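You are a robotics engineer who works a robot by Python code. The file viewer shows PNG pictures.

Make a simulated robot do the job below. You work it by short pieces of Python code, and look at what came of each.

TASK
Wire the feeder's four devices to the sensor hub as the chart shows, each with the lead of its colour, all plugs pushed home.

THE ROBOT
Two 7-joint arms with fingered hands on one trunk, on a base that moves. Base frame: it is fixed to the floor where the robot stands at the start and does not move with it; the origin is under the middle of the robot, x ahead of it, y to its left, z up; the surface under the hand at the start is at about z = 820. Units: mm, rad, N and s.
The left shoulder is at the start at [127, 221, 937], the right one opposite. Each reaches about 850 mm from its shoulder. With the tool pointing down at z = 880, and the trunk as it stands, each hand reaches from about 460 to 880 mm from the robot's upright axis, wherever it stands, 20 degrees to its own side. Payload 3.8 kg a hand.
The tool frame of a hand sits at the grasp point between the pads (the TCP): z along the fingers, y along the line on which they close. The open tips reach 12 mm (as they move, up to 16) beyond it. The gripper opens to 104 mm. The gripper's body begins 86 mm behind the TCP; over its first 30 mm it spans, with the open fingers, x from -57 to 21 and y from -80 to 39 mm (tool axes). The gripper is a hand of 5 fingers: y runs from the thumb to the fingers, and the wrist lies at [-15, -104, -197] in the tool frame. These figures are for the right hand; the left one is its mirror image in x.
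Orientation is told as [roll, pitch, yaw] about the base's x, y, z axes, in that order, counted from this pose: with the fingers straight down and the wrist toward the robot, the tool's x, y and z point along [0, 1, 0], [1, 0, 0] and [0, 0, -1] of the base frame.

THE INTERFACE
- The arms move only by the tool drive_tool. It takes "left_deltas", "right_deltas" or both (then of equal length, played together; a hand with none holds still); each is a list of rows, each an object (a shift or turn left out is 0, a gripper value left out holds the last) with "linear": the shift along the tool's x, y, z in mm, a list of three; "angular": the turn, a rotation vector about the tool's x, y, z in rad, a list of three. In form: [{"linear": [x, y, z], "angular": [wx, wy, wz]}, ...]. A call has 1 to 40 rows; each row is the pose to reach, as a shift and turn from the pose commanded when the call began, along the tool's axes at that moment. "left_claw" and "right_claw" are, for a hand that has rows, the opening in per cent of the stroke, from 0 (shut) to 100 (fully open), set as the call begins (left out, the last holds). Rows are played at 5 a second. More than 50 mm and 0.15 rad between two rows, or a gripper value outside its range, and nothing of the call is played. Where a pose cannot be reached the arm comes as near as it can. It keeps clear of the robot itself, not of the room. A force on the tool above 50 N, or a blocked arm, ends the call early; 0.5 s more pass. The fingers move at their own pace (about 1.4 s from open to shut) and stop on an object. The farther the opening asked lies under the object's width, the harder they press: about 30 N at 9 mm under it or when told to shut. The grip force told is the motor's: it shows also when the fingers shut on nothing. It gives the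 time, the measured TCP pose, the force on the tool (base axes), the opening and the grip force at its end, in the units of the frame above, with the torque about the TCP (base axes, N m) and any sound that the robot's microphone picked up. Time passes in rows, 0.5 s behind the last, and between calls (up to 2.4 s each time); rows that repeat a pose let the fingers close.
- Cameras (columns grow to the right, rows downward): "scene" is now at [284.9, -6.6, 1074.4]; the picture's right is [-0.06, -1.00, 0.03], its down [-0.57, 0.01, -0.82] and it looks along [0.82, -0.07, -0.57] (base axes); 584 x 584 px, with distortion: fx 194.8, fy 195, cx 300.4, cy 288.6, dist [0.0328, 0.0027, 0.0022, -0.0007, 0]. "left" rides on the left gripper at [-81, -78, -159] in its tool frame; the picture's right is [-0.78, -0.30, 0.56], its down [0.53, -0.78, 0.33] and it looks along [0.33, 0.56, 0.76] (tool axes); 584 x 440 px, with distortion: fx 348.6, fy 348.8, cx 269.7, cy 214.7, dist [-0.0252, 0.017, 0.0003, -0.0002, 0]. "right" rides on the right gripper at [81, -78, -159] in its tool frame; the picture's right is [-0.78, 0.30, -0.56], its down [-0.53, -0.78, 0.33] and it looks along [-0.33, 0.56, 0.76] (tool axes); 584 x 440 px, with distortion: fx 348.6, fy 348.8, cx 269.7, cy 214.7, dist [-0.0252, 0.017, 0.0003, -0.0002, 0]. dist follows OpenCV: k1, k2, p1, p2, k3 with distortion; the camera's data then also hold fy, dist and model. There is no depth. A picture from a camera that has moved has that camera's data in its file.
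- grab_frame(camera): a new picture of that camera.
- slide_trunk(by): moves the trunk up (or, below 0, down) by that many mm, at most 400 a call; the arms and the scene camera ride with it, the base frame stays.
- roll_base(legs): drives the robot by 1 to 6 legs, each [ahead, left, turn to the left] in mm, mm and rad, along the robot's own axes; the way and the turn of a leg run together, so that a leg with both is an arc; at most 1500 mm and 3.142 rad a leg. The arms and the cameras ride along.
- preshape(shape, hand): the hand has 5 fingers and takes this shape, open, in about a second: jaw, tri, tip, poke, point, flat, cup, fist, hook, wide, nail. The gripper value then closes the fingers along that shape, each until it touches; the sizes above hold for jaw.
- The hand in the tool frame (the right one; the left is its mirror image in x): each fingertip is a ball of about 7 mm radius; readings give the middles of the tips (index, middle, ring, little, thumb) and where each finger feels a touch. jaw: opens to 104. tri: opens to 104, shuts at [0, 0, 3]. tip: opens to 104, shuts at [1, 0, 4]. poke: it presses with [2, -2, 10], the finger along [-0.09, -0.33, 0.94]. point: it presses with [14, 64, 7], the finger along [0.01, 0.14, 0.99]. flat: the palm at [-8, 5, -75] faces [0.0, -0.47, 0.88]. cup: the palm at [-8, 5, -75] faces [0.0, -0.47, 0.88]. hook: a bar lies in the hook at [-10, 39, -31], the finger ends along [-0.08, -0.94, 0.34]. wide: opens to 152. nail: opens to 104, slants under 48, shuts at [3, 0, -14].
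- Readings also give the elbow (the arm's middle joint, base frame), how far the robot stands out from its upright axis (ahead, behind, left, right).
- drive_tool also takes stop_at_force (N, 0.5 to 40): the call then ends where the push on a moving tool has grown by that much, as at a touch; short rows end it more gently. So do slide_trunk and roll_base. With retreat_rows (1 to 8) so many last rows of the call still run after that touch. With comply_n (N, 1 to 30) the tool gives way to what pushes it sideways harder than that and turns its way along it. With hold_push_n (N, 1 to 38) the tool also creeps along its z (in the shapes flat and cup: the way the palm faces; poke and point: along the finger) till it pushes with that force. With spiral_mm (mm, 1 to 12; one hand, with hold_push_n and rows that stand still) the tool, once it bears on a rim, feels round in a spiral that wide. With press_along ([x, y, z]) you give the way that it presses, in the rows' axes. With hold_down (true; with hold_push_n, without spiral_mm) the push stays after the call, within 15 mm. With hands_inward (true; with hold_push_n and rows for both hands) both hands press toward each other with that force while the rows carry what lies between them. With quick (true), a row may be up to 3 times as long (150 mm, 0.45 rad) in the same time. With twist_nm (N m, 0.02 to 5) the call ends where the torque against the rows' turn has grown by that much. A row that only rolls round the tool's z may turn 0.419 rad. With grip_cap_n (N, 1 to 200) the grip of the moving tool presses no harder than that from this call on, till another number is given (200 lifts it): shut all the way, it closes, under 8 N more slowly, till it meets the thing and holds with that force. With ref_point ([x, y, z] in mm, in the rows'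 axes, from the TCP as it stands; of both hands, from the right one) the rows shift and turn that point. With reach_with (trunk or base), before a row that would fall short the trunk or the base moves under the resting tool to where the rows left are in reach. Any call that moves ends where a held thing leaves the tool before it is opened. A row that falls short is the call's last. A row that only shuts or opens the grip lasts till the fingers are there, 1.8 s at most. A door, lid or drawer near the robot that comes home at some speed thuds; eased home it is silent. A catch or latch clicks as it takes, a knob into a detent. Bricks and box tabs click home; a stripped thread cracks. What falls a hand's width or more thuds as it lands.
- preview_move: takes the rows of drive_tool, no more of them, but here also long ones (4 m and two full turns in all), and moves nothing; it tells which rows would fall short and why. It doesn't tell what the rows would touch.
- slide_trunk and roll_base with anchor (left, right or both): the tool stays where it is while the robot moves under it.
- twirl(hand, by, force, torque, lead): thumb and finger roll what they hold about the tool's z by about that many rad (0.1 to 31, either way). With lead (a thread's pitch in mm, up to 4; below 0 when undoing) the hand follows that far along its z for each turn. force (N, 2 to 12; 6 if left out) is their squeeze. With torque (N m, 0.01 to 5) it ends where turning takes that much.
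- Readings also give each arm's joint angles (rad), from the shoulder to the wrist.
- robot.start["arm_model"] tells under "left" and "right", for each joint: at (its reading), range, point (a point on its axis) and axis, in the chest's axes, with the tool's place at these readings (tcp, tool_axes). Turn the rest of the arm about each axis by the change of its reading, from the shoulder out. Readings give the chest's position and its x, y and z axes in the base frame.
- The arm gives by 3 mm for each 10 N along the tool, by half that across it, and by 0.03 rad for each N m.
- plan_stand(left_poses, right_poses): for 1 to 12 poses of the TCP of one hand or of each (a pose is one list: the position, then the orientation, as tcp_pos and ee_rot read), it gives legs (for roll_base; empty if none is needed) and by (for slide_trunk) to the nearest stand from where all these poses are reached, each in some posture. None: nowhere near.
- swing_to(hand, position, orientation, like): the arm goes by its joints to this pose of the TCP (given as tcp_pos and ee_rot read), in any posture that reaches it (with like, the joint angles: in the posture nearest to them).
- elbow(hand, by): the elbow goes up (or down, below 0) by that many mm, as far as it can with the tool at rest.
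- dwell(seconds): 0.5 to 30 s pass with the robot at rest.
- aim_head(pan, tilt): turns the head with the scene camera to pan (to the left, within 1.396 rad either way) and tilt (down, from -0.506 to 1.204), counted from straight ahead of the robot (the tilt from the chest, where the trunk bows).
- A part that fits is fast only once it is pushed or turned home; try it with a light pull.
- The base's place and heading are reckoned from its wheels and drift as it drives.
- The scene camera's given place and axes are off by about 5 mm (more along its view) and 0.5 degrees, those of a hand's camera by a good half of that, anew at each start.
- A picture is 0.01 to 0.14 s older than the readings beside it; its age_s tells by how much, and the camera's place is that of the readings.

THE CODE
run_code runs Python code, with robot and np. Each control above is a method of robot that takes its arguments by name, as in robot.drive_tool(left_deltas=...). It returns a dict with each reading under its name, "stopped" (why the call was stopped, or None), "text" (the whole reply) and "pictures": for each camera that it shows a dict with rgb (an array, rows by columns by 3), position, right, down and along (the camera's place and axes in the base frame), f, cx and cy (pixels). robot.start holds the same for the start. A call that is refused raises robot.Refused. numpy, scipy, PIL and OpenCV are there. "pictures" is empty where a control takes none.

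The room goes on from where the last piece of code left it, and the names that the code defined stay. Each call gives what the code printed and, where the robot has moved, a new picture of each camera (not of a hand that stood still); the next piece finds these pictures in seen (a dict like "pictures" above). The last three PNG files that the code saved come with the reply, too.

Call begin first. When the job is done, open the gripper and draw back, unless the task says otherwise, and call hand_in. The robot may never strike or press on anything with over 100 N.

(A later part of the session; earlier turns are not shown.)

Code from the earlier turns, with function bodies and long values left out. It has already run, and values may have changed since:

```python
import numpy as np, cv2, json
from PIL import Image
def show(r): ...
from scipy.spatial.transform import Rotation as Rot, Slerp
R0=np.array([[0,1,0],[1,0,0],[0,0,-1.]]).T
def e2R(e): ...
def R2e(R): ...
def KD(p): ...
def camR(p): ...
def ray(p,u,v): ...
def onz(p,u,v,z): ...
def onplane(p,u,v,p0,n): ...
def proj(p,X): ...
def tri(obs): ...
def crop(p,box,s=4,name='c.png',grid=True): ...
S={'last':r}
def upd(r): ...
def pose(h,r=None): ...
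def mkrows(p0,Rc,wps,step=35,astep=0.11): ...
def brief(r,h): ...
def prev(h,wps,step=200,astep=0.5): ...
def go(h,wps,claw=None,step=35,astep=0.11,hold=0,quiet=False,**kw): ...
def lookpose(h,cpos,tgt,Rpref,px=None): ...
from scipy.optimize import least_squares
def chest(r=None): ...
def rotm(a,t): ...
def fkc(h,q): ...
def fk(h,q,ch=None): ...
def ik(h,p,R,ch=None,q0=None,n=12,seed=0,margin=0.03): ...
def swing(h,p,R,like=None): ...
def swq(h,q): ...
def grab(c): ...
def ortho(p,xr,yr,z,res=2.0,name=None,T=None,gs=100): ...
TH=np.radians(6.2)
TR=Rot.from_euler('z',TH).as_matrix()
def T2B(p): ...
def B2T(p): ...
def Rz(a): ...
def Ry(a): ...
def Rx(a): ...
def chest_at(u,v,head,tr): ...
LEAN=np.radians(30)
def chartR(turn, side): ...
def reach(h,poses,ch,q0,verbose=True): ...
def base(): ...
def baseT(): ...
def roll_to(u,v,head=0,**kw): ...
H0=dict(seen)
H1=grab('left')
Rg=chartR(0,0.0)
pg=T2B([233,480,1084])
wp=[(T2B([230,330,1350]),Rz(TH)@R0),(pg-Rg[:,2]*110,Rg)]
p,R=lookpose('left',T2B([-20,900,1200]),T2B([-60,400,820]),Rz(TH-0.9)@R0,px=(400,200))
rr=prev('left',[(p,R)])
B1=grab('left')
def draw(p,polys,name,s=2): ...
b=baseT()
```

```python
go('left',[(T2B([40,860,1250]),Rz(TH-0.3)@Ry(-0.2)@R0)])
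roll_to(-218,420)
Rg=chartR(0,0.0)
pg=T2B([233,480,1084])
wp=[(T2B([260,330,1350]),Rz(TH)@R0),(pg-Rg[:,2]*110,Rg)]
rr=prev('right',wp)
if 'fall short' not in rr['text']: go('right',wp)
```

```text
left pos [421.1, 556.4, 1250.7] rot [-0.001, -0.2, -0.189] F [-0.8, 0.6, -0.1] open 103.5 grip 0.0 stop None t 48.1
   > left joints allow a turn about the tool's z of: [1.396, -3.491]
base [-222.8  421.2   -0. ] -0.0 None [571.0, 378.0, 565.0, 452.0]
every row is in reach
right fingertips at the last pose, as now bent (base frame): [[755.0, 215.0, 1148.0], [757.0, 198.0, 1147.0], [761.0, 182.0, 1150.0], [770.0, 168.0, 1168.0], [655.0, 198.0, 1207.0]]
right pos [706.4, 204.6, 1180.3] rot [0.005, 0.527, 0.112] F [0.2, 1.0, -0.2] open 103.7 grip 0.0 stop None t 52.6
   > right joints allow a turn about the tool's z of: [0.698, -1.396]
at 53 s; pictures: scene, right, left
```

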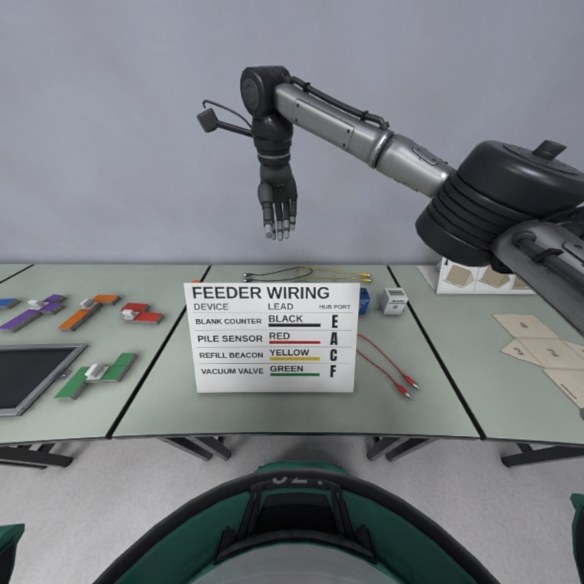

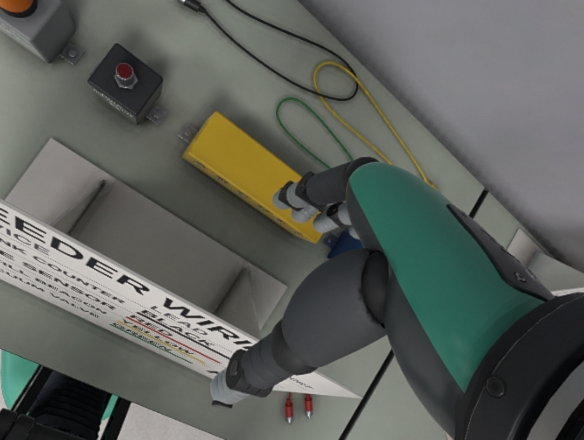

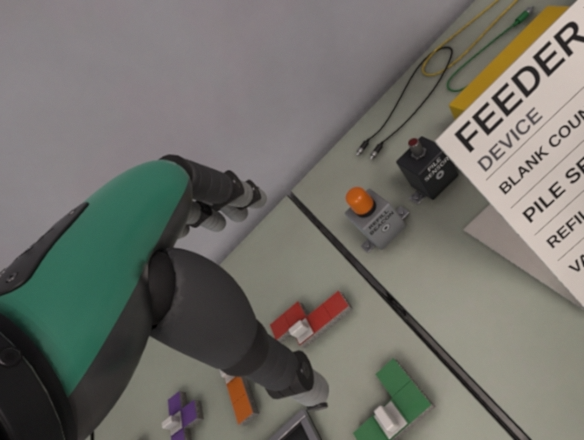

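```python
H2=dict(seen)
print('TL',B2T(tri([(H2['left'],436,140),(H2['scene'],183,283)])[0]))
print('TL from H0,H1',B2T(tri([(H0['left'],317,301),(H1,487,210)])[0]))
print('plate rear L',B2T(tri([(H2['left'],463,230),(H2['right'],52,137)])[0]),B2T(onz(H2['right'],52,137,824)),'R',B2T(onz(H2['right'],287,287,824)))
print('top edge in right cam',B2T(onz(H2['right'],0,202,1084)),B2T(onz(H2['right'],150,283,1084)),B2T(onz(H2['right'],363,397,1084)))
print('scene',[B2T(onz(H2['scene'],*a)) for a in [(183,283,1084),(360,283,1084),(197,392,824),(353,392,824)]])
CH=[T2B(a) for a in [(86,277,824),(233,277,1084),(233,697,1084),(86,697,824),(86,277,824),(275,277,824),(275,697,824),(86,697,824)]]
draw(H2['right'],[CH[1:3],CH[5:7]],'a.png'); draw(H2['left'],[CH[2:4],CH[6:8]],'b.png'); draw(H2['scene'],[CH],'c.png')
```

```text
TL [ 232.7  697.5 1087. ]
TL from H0,H1 [ 232.5  698.4 1081.4]
plate rear L [275.8 694.2 810. ] [274.4 688.3 824. ] R [268.7 275.8 824. ]
top edge in right cam [ 231.6  628.6 1084. ] [ 231.   516.1 1084. ] [ 229.6  277.4 1084. ]
scene [array([ 242.2,  702. , 1084. ]), array([ 241.4,  276.9, 1084. ]), array([ 92.4, 700.8, 824. ]), array([ 89.7, 278.1, 824. ])]
at 53 s; pictures: a.png, b.png, c.png
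```

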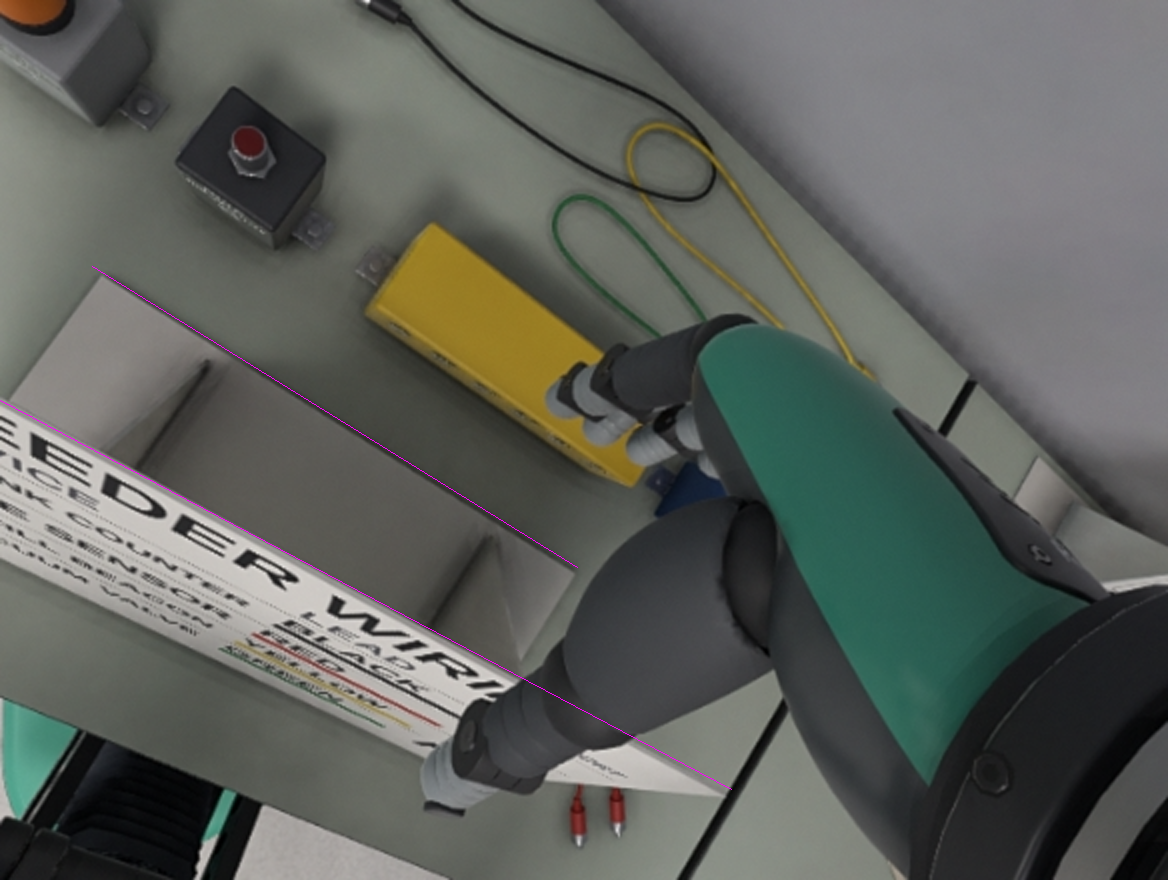

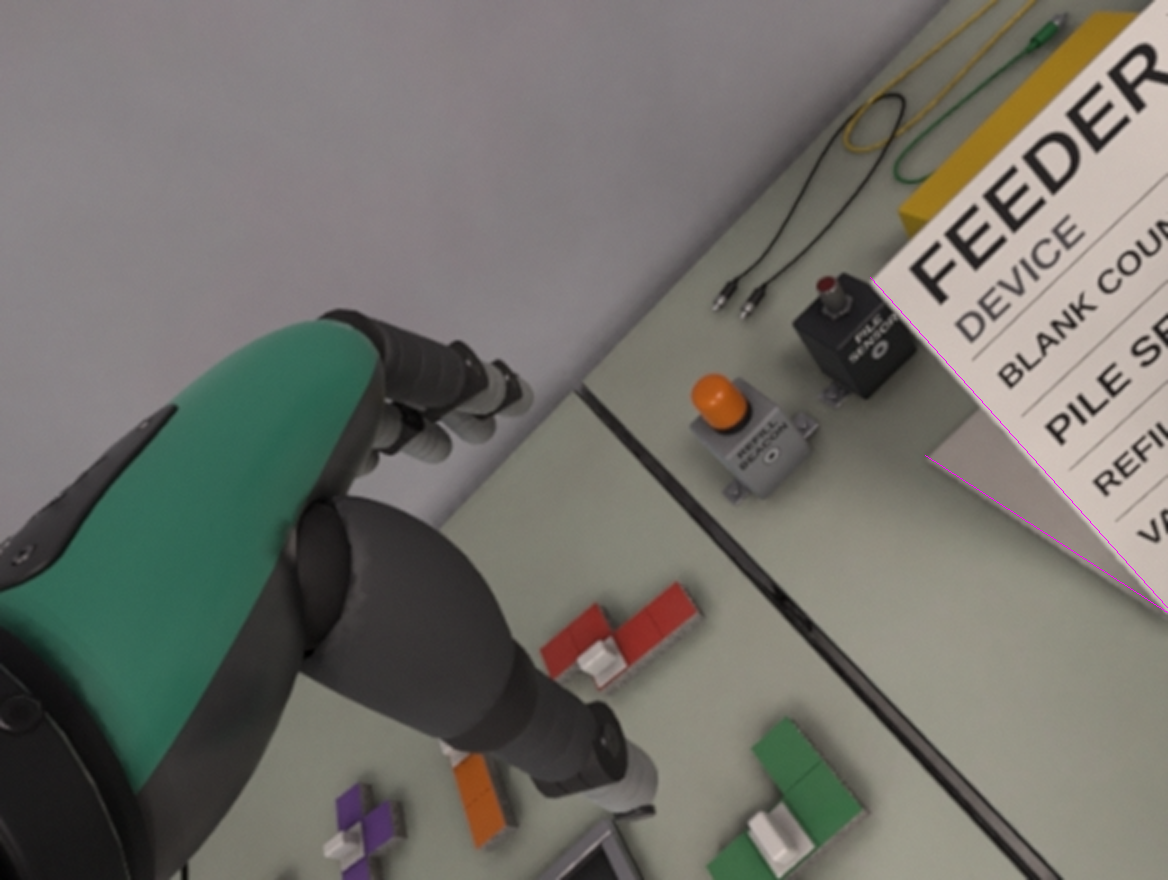

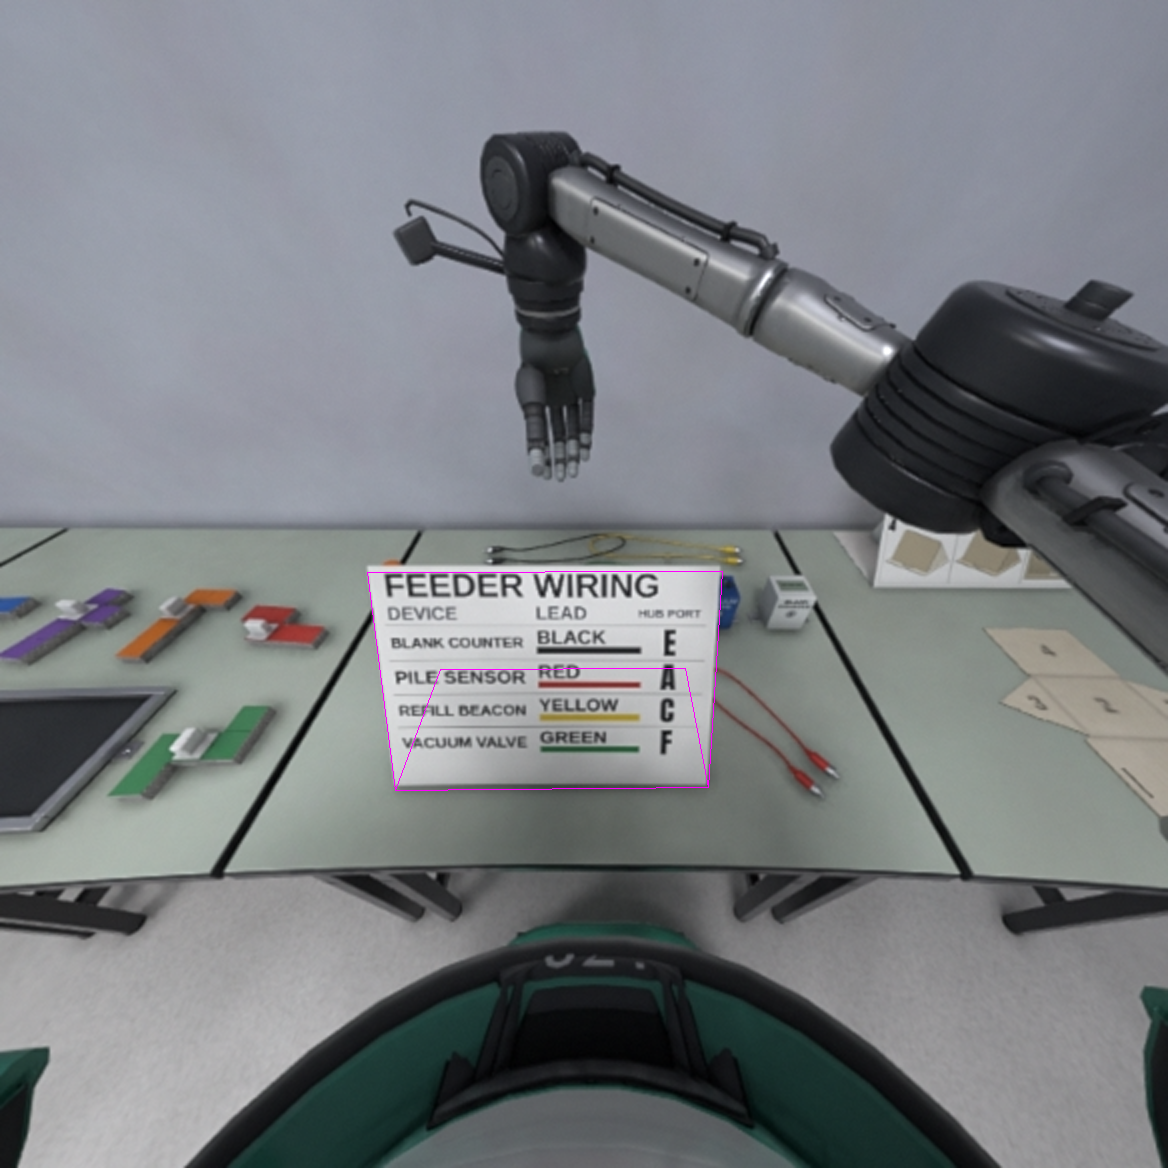

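```python
pg=T2B([232,487,1082])
go('right',[(pg-Rg[:,2]*30,Rg)],claw=60)
go('right',[(pg+Rg[:,2]*32,Rg)],claw=45,step=10,stop_at_force=4)
print(S['last']['right_fingertips'])
```

```text
right pos [669.0, 207.4, 1108.3] rot [0.0, 0.521, 0.109] F [-0.1, 0.9, -0.6] open 61.7 grip 0.1 stop None t 54.4
   > right joints allow a turn about the tool's z of: [1.047, -1.92]
right pos [634.8, 201.4, 1053.1] rot [0.0, 0.52, 0.111] F [-0.5, -0.6, -0.1] open 47.1 grip 0.1 stop None t 57.3
   > right joints allow a turn about the tool's z of: [1.222, -2.094]
[[5.9, 30.3, 3.7], [-11.0, 30.7, 4.4], [-26.9, 31.9, 0.7], [-43.0, 32.7, -11.9], [0.4, -30.8, 2.9]]
at 57 s; pictures: scene, right
```

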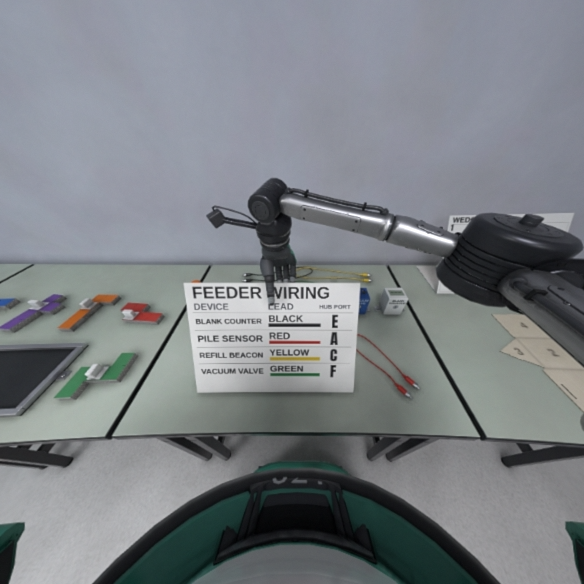

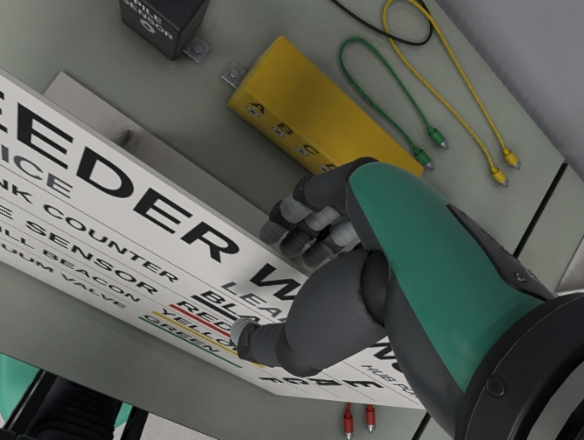

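```python
def stay(h,n=3,claw=None,**kw):
    a={h+'_deltas':[{'linear':[0,0,0]}]*n}
    if claw is not None: a[h+'_claw']=claw
    r=upd(robot.drive_tool(**a,**kw)); brief(r,h); return r
r=stay('right',4,claw=16); print(r['right_fingertips'])
r=stay('right',6,claw=0); print(r['text'])
G0=grab('right')
```

```text
right pos [634.8, 201.4, 1053.3] rot [0.0, 0.52, 0.111] F [0.4, -1.2, 0.8] open 17.5 grip 0.0 stop None t 58.9
   > right joints allow a turn about the tool's z of: [1.222, -2.094]
[[5.2, 14.9, 4.5], [-11.2, 15.0, 4.0], [-27.6, 16.5, 0.3], [-41.6, 17.7, -12.0], [0.3, -15.9, 2.7]]
right pos [634.8, 201.3, 1053.0] rot [0.0, 0.521, 0.111] F [-0.5, -0.6, 0.2] open 1.4 grip 30.0 stop None t 60.9
   > right joints allow a turn about the tool's z of: [1.222, -2.094]
clock: 60.9
left_tcp_pos: [485.2, 584.3, 1251.3]
left_ee_rot: [0.001, -0.2, -0.194]
left_wrist_force: [-0.8, 0.6, 0.2]
left_mean force: [-0.04, -0.02, -0.06]
left_moment: [0.0, -0.01, -0.03]
left_opening: 103.5
left_gripper_force: 0.1
left_shape: jaw
left_fingertips: [[-6.3, 58.2, 2.4], [9.9, 58.9, 3.7], [27.4, 60.0, 0.0], [42.7, 57.4, -18.5], [0.4, -59.2, 1.5]]
left_joint angles: [1.573, 2.079, -1.028, 2.016, 2.066, -1.201, -0.291]
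left_elbow: [60.1, 567.1, 1273.7]
right_tcp_pos: [634.8, 201.3, 1053.0]
right_ee_rot: [0.0, 0.521, 0.111]
right_wrist_force: [-0.5, -0.6, 0.2]
right_mean force: [-0.27, -0.32, 0.32]
right_moment: [0.11, -0.02, 0.16]
right_opening: 1.4
right_gripper_force: 30.0
right_shape: jaw
right_fingertips: [[5.9, 3.4, 3.1], [-10.8, 5.7, 3.3], [-28.4, 4.0, 0.7], [-42.2, 4.4, -13.1], [-0.1, -7.1, 1.5]]
right_touch: [[5.9, -0.5, 2.8], [-8.7, 0.6, 3.2], [-27.3, 0.4, 0.4], [-42.7, -0.3, -12.7], [0.1, -2.7, 2.1]]
right_joint angles: [1.562, 0.204, -1.449, 1.464, 1.388, -1.635, 1.241]
right_elbow: [547.3, -125.9, 1241.7]
right joints allow a turn about the tool's z of: [1.222, -2.094]
trunk travel left (down, up): [-330.0, 126.0]
robot x, y, heading: [206.6, 90.5, 0.108]
stands out: [517.0, 378.0, 564.0, 349.0]
chest position: [191.4, 89.2, 1257.5]
chest axes: [[0.9932, 0.107, -0.0448], [-0.1072, 0.9942, 0.0], [0.0445, 0.0048, 0.999]]
head pan, tilt: [0.0, 0.7]
at 61 s; pictures: scene, right
```

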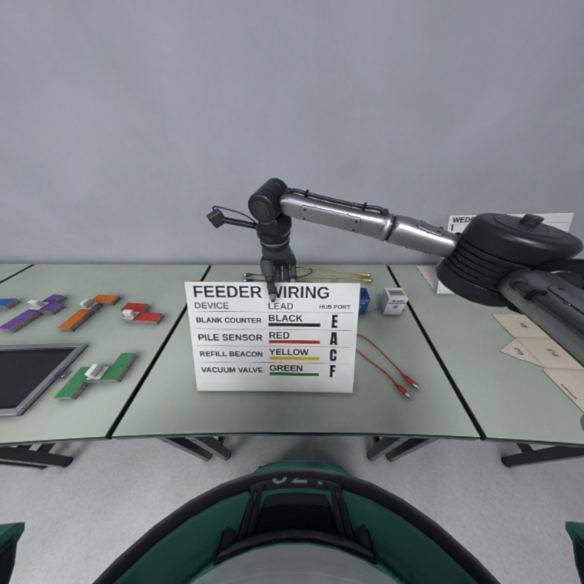

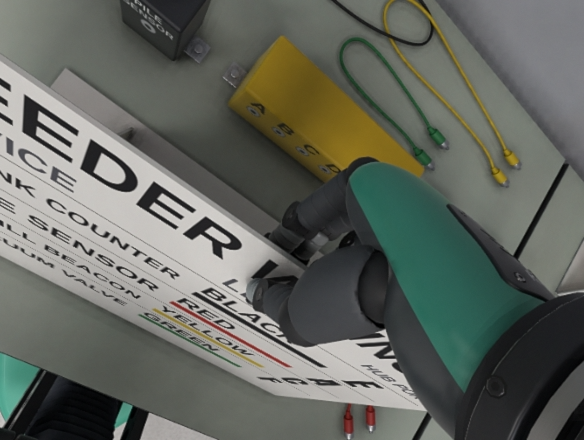

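```python
CHG=pose('right')
p,R=pose('right')
r=go('right',[(p+[0,0,15],R)],step=3,hold=3,stop_at_force=15)
print(r.get('right_mean force'),r['right_moment'],r['right_touch'])
```

```text
right pos [634.4, 202.3, 1068.0] rot [-0.003, 0.517, 0.102] F [0.2, -0.4, -2.5] open 0.0 grip 30.2 stop None t 63.5
   > right joints allow a turn about the tool's z of: [1.222, -2.269]
[-0.12, 0.01, -2.45] [0.07, -0.08, 0.01] [[7.0, 1.8, 4.0], [-9.1, -0.3, 2.1], [-27.1, -2.4, -0.1], None, [0.3, -2.3, 2.4]]
at 64 s; pictures: scene, right
```

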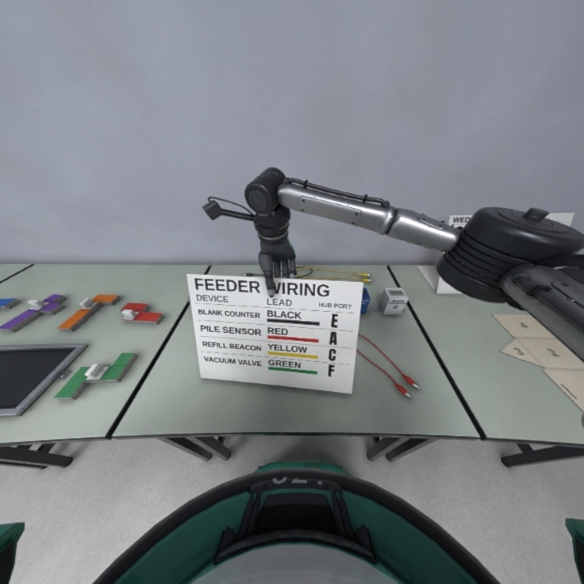

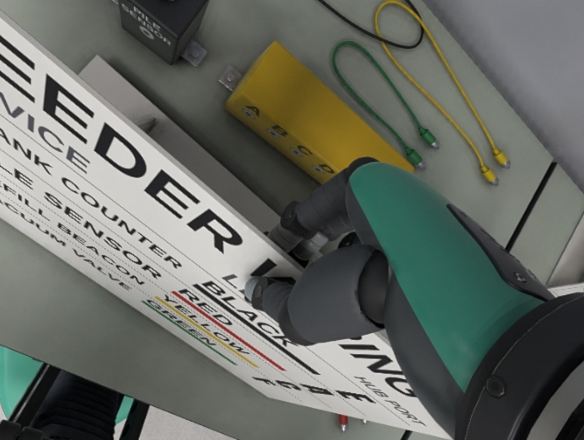

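```python
p,R=pose('right')
r=go('right',[(p+[0,0,45],R)],step=6,hold=4)
print(r.get('right_mean force'),r['right_moment'],r['right_touch'])
C1=grab('scene'); crop(C1,(160,230,400,420),4,'a.png')
```

```text
right pos [636.1, 203.7, 1112.0] rot [-0.006, 0.519, 0.1] F [-0.3, -0.6, -2.3] open 0.0 grip 30.0 stop None t 66.0
   > right joints allow a turn about the tool's z of: [1.047, -2.269]
[-0.01, -0.26, -2.48] [0.03, -0.05, 0.0] [[6.5, 1.5, 4.2], [-10.3, -1.6, 3.1], [-26.5, -3.9, -0.2], None, [1.8, -2.2, 2.1]]
at 66 s; pictures: scene, right, a.png
```

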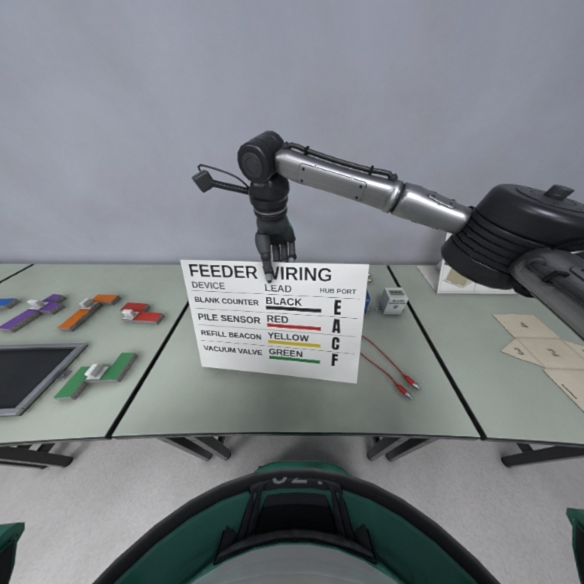

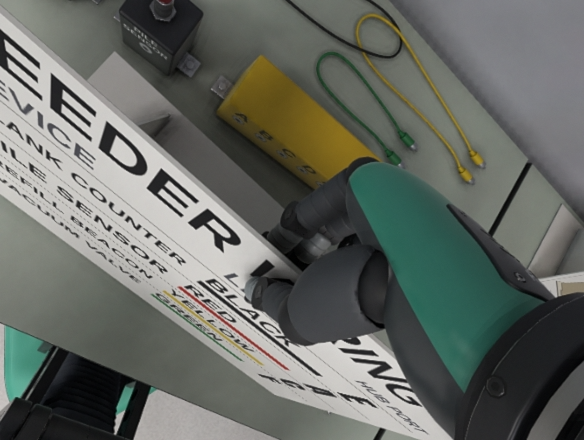

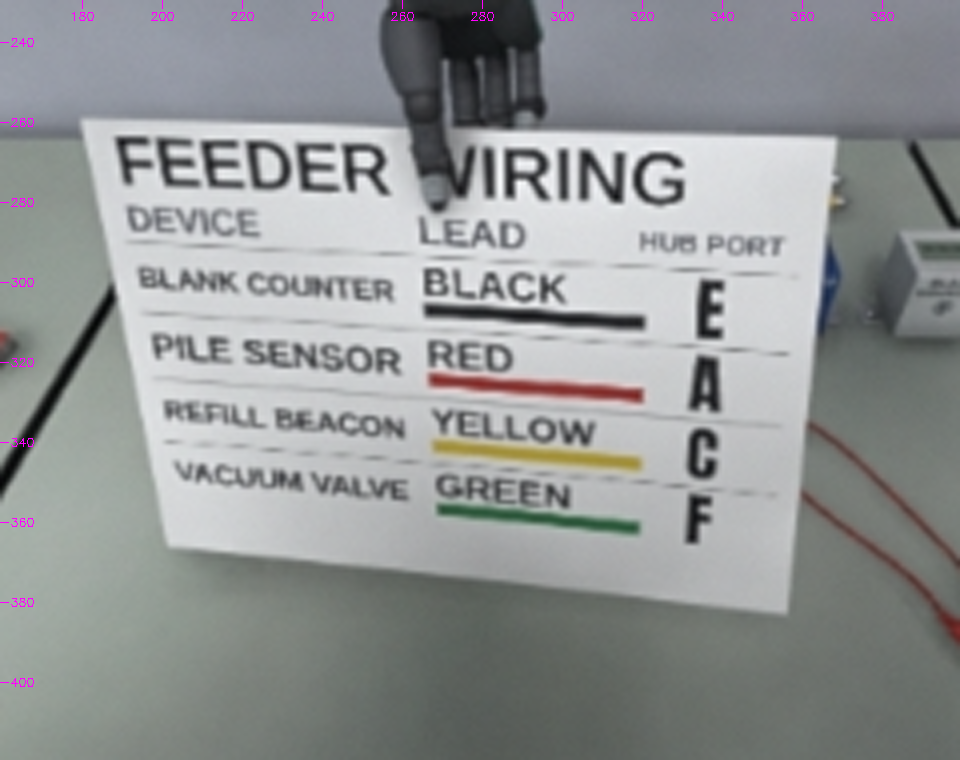

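```python
# chart frame: origin at middle of the bottom front edge on the table; x depth, y left, z up
CW=210; CM=np.array([[147,CW,262],[147,-CW,262],[0,CW,2],[0,-CW,2],[188,CW,2],[188,-CW,2.]])
def fitchart(obs,init):
    def f(x):
        R=Rot.from_rotvec(x[3:]).as_matrix()@init[1]
        return np.concatenate([proj(p,x[:3]+R@CM[i])-[u,v] for p,i,u,v in obs])
    s=least_squares(f,np.r_[init[0],0,0,0],x_scale=[1,1,1,.005,.005,.005]); R=Rot.from_rotvec(s.x[3:]).as_matrix()@init[1]
    print('chart at',B2T(s.x[:3]),'rpy',np.degrees(Rot.from_matrix(TR.T@R).as_euler('xyz')),'res',np.abs(s.fun).max().round(1)); return s.x[:3],R
Chome=fitchart([(H2['scene'],0,183,283),(H2['scene'],1,360,283),(H2['scene'],2,197,392),(H2['scene'],3,353,392)],(T2B([86,487,822]),TR))
Cn=fitchart([(C1,0,179.5,259),(C1,1,368.5,263.3),(C1,2,201,366),(C1,3,356,383)],(T2B([86,487,872]),TR))
print([B2T(Cn[0]+Cn[1]@c) for c in CM])
print(proj(seen['right'],Cn[0]+Cn[1]@CM[4]))
```

```text
chart at [ 89.5 489.3 826.3] rpy [-0.3  0.1 -0.5] res 0.1
chart at [115.8 490.5 875. ] rpy [-4.  -5.7 -7.7] res 0.3
[array([ 267.2,  700. , 1134.9]), array([ 207.9,  285.3, 1164.4]), array([145.3, 698. , 862.2]), array([ 86. , 283.3, 891.7]), array([330.6, 672.9, 880.9]), array([271.3, 258.1, 910.4])]
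[108.6  37. ]
at 66 s; pictures: none, as the robot has not moved
```

```python
S2=H2['scene']
print('carton',[B2T(onz(S2,*a,822)) for a in [(500,351),(493,314),(515,338),(543,370)]],'card',B2T(onz(S2,437,293,822)),'joint',B2T(onz(S2,483,437,822)),B2T(onz(S2,388,266,822)))
p,R=pose('right'); relp=Cn[1].T@(p-Cn[0]); relR=Cn[1].T@R
def handfor(u,v,z,turn):
    Rc=Rz(TH+turn); return T2B([u,v,z])+Rc@relp, Rc@relR
def chart_c(uc,vc,z,turn): # by centre of footprint
    d=Rz(turn)@[94,0,0]; return handfor(uc-d[0],vc-d[1],z,turn)
path=[chart_c(180,487,930,0),chart_c(170,350,950,-0.2),chart_c(170,150,950,-0.9),chart_c(235,-95,950,-1.5708),chart_c(235,-95,822,-1.5708)]
for a in path: print(B2T(a[0]),R2e(a[1]).round(2).tolist())
prev('right',path)
```

```text
carton [array([ 218.9, -204.6,  822. ]), array([ 368.5, -291.7,  822. ]), array([ 267.2, -286.8,  822. ]), array([ 162.6, -277. ,  822. ])] card [ 479.2 -149.1  822. ] joint [  1.1  -1.5 822. ] [670. -11. 822.]
[ 208.7  481.3 1156.1] [0.09, 0.61, 0.29]
[ 197.   338.7 1176.1] [0.09, 0.61, 0.09]
[ 183.4  123.9 1176.1] [0.09, 0.61, -0.61]
[ 229.3 -123.7 1176.1] [0.09, 0.61, -1.28]
[ 229.3 -123.7 1048.1] [0.09, 0.61, -1.28]
every row is in reach
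right fingertips at the last pose, as now bent (base frame): [[724.0, -404.0, 1042.0], [706.0, -407.0, 1042.0], [690.0, -410.0, 1045.0], [677.0, -422.0, 1053.0], [716.0, -396.0, 1050.0]]
at 66 s; pictures: scene
```

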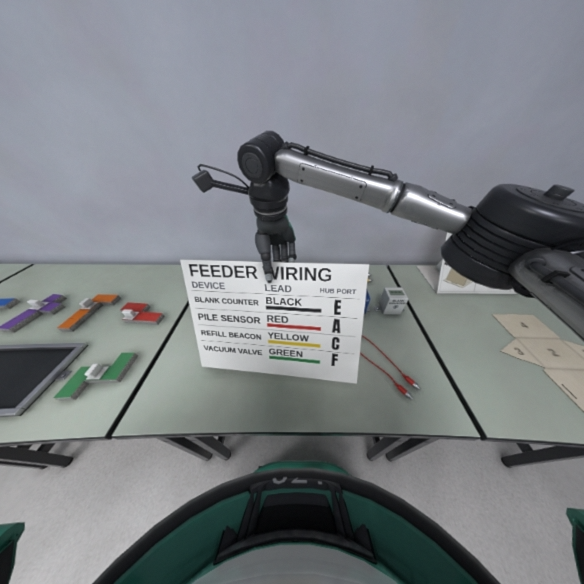

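```python
path=[chart_c(185,487,915,0),chart_c(180,350,940,-0.15),chart_c(190,150,940,-0.5)]
r=go('right',path,step=15,astep=0.04)
print(r['right_touch'],B2T(r['right_elbow']))
def drawchart(pic,name,s=2):
    p,R=pose('right'); Rc=R@relR.T; o=p-Rc@relp
    draw(pic,[np.array([o+Rc@CM[i] for i in (2,0,1,3,2,4,5,3)])],name,s)
drawchart(grab('scene'),'a.png')
```

```text
right pos [671.3, -152.0, 1166.1] rot [0.095, 0.605, -0.203] F [0.8, 0.0, -2.4] open 0.0 grip 29.8 stop None t 72.4
   > right joints allow a turn about the tool's z of: [1.396, -1.92]
[[6.8, 0.8, 4.3], [-9.7, -1.5, 4.5], [-25.9, -4.1, 0.4], None, [0.2, -2.1, 1.3]] [ -50.   -52.4 1269.9]
at 72 s; pictures: scene, right, a.png
```

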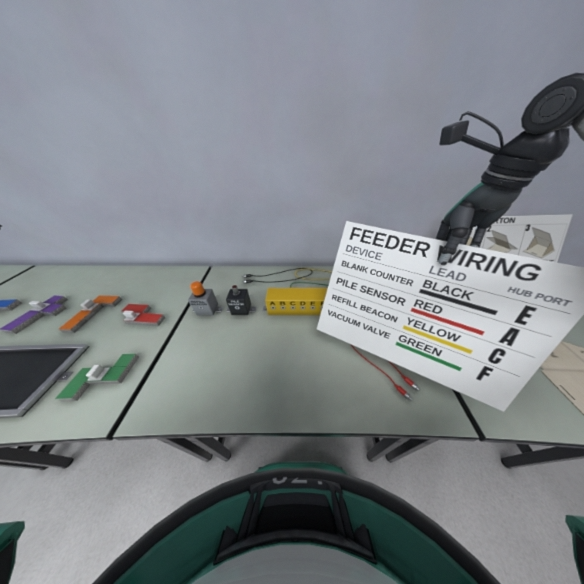

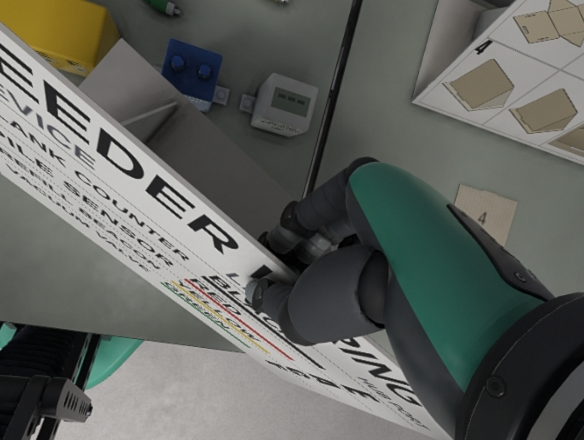

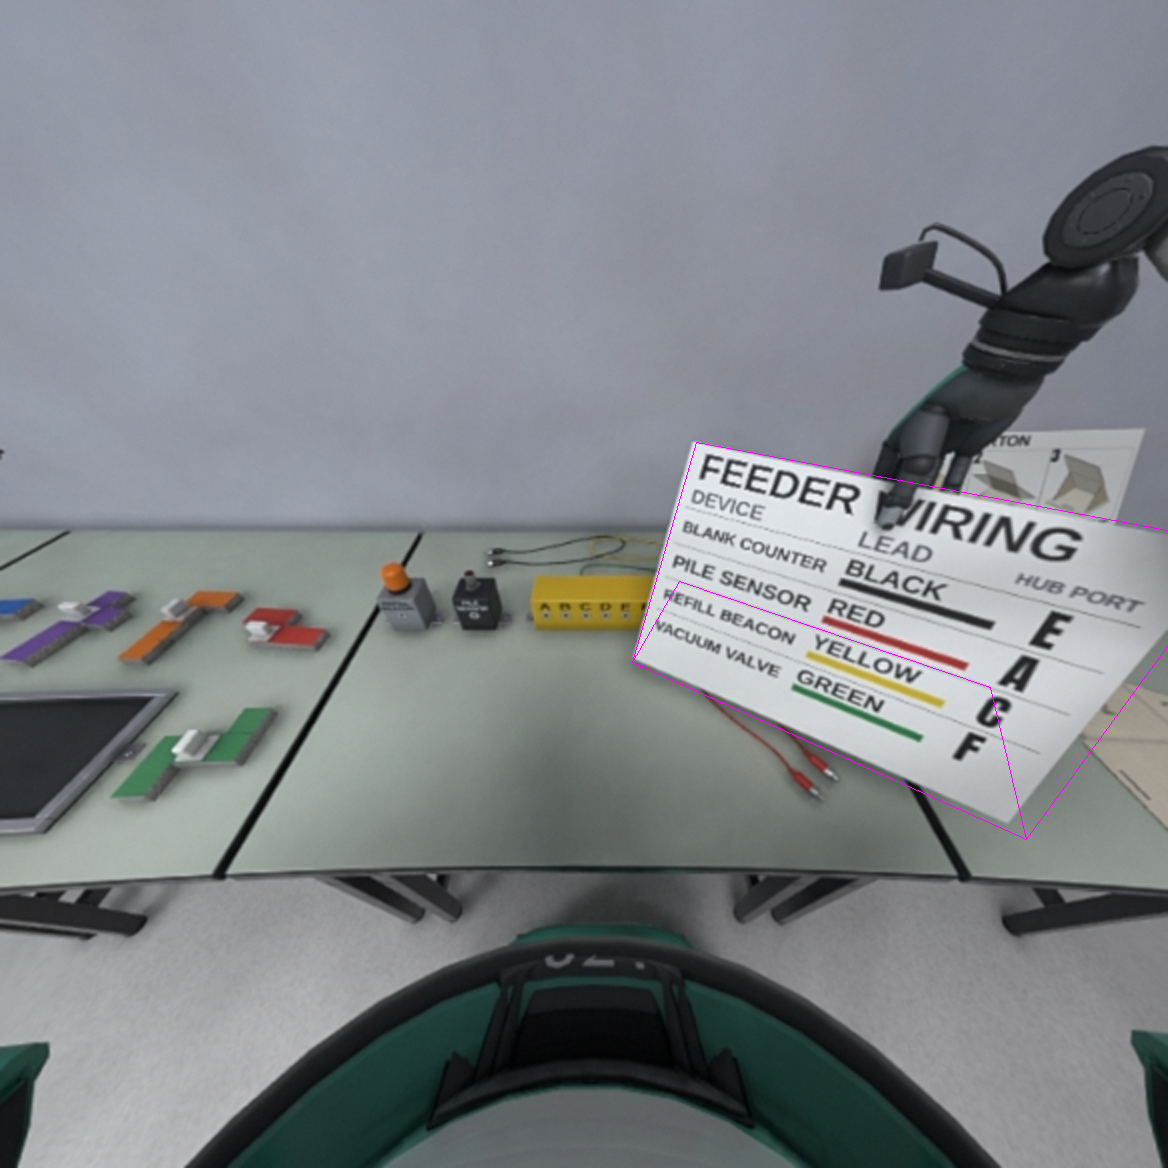

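```python
path=[chart_c(220,0,940,-1.0),chart_c(235,-85,940,-1.5708),chart_c(235,-85,880,-1.5708)]
r=go('right',path,step=15,astep=0.04)
print(r['right_touch'],B2T(r['right_elbow']))
upd(robot.aim_head(pan=-0.75,tilt=0.6))
C2=grab('scene'); drawchart(C2,'a.png')
```

```text
right pos [714.1, -393.1, 1106.5] rot [0.094, 0.606, -1.275] F [0.2, -0.3, -2.0] open 0.0 grip 30.3 stop None t 79.3
   > right joints allow a turn about the tool's z of: [0.873, -2.094]
[[5.6, 1.3, 4.0], [-10.3, -1.3, 4.4], [-25.5, -3.5, 0.4], None, [-1.2, -3.0, 2.2]] [-111.4  -80.2 1255.4]
at 81 s; pictures: scene, right, a.png
```

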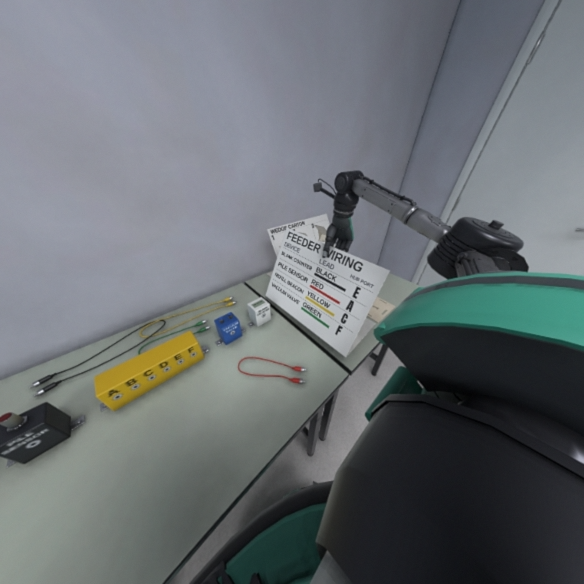

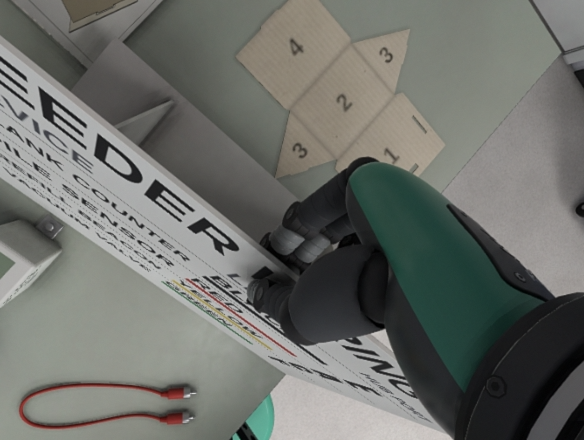

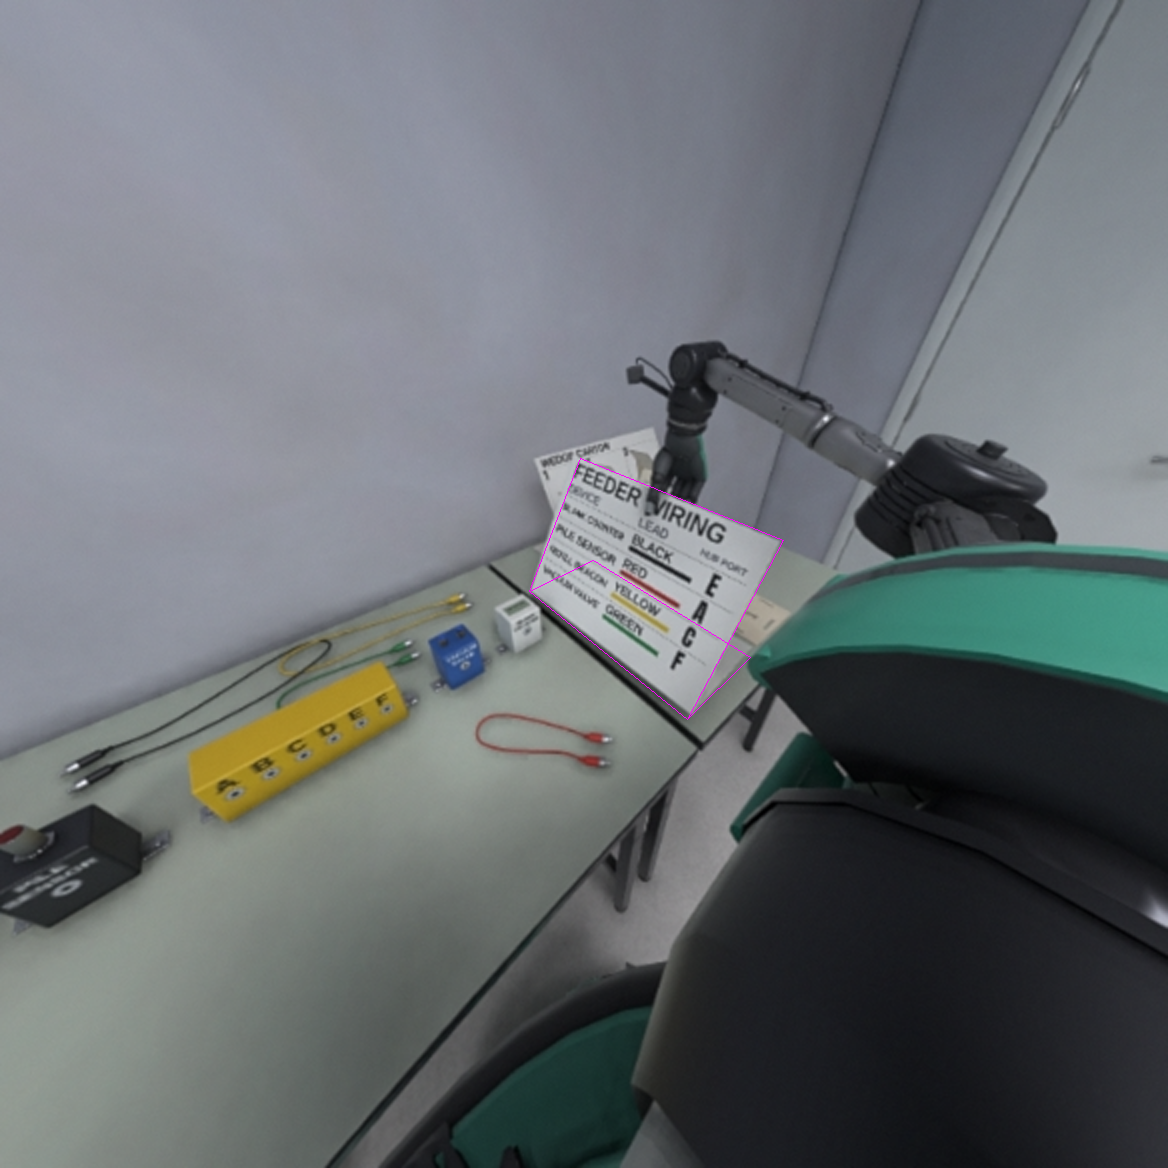

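```python
Cr=seen['right']
p,R=pose('right'); Rc=R@relR.T; o=p-Rc@relp
Cn=fitchart([(C2,0,289.5,229.5),(C2,1,390,270),(C2,2,265.5,295),(C2,3,346,357),(Cr,4,118,39)],(o,Rc))
print([B2T(Cn[0]+Cn[1]@c) for c in CM])
print('carton tip',B2T(onz(Cr,276,177,822)),'card',B2T(onz(Cr,85,64,822)))
relp=Cn[1].T@(p-Cn[0]); relR=Cn[1].T@R
r=go('right',[chart_c(232,-85,850,-1.5708)],step=8,astep=0.03)
r=go('right',[chart_c(232,-85,815,-1.5708)],step=3,stop_at_force=2.5)
r=upd(robot.dwell(seconds=1)); print(r.get('right_mean force'),r['right_moment'])
```

```text
chart at [231.7   3.4 877.2] rpy [ -1.3  -0.2 -89.8] res 1.8
[array([ 447.9, -142.1, 1134.9]), array([  28. , -143.5, 1144.2]), array([441.7,   4.1, 874.6]), array([ 21.8,   2.7, 883.8]), array([ 442.3, -183.9,  875.1]), array([  22.4, -185.3,  884.4])]
carton tip [ 205.8 -201.4  822. ] card [ 466.9 -142.2  822. ]
right pos [707.7, -389.8, 1078.8] rot [0.123, 0.607, -1.268] F [-0.3, -0.5, -3.0] open 0.0 grip 29.4 stop None t 82.0
   > right joints allow a turn about the tool's z of: [0.873, -2.269]
right pos [707.3, -388.0, 1056.9] rot [0.121, 0.607, -1.268] F [0.6, 0.6, -1.5] open 0.0 grip 30.6 stop stopped in row 10 (right hand): the force on the tool changed by as much as was asked; the commanded pose now lies on the row's line, as far along as the tool got t 84.4
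   > right joints allow a turn about the tool's z of: [0.873, -2.269]
   > stopped in row 10 (right hand): the force on the tool changed by as much as was asked; the commanded pose now lies on the row's line, as far along as the tool got
[-0.15, -0.32, -2.03] [-0.05, 0.03, 0.02]
at 85 s; pictures: scene, right
```

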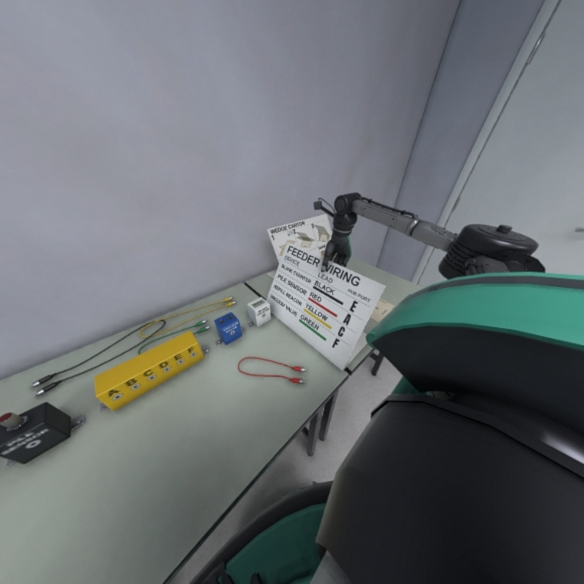

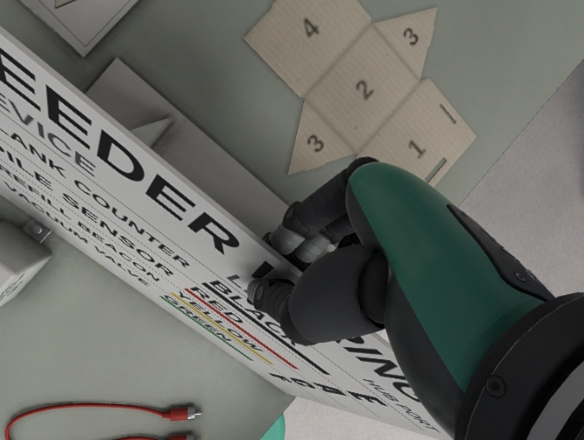

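```python
def rel(h,d,n=1,hold=0,**kw):
    p,R=pose(h); rows=[{'linear':[float(a) for a in R.T@np.array(d,float)*(i+1)/n]} for i in range(n)]; rows+=[rows[-1]]*hold
    claw=kw.pop('claw',None); a={h+'_deltas':rows}
    if claw is not None: a[h+'_claw']=claw
    return upd(robot.drive_tool(**a,**kw))
for i in range(8):
    r=rel('right',[0,0,-2],1,3); F=r['right_mean force']; print(r['right_tcp_pos'],F,r['right_moment'])
    if F[2]>0.0: break
```

```text
[707.9, -387.6, 1055.7] [0.26, -0.9, -0.33] [-0.06, 0.05, -0.01]
[706.9, -388.7, 1054.4] [-0.62, -2.28, 2.2] [-0.01, 0.04, -0.01]
at 87 s; pictures: scene
```

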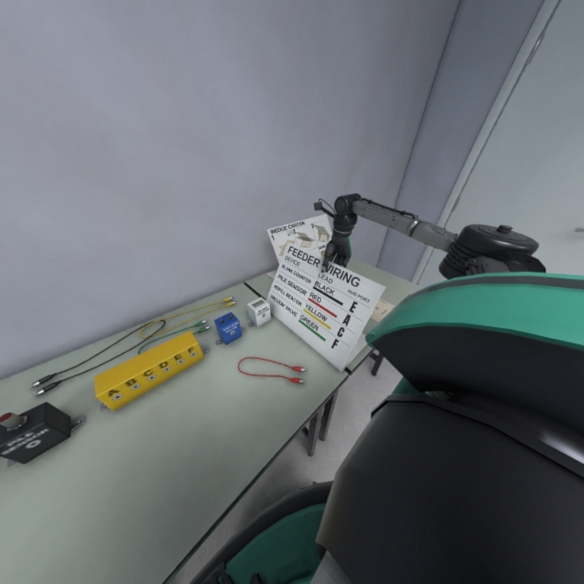

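```python
stay('right',4,claw=20)
stay('right',4,claw=50)
p,R=pose('right'); PARKG=(p,R)
up=Rz(TH-1.5708)@np.array([np.sin(LEAN),0,np.cos(LEAN)])
r=go('right',[(p+up*70,R)],step=12,stop_at_force=4)
C3=grab('scene'); crop(C3,(220,200,420,400),5,'a.png')
```

```text
right pos [706.5, -388.4, 1054.8] rot [0.121, 0.609, -1.266] F [-0.2, -0.2, -0.3] open 21.1 grip 0.1 stop None t 89.8
   > right joints allow a turn about the tool's z of: [1.047, -2.269]
right pos [706.5, -388.5, 1054.8] rot [0.123, 0.609, -1.266] F [0.1, 0.2, 0.6] open 50.2 grip 0.0 stop None t 91.5
   > right joints allow a turn about the tool's z of: [1.047, -2.269]
right pos [711.0, -422.3, 1112.8] rot [0.114, 0.603, -1.268] F [-0.2, 0.7, -0.8] open 50.2 grip 0.1 stop None t 94.7
   > right joints allow a turn about the tool's z of: [0.698, -1.92]
at 95 s; pictures: scene, right, a.png
```

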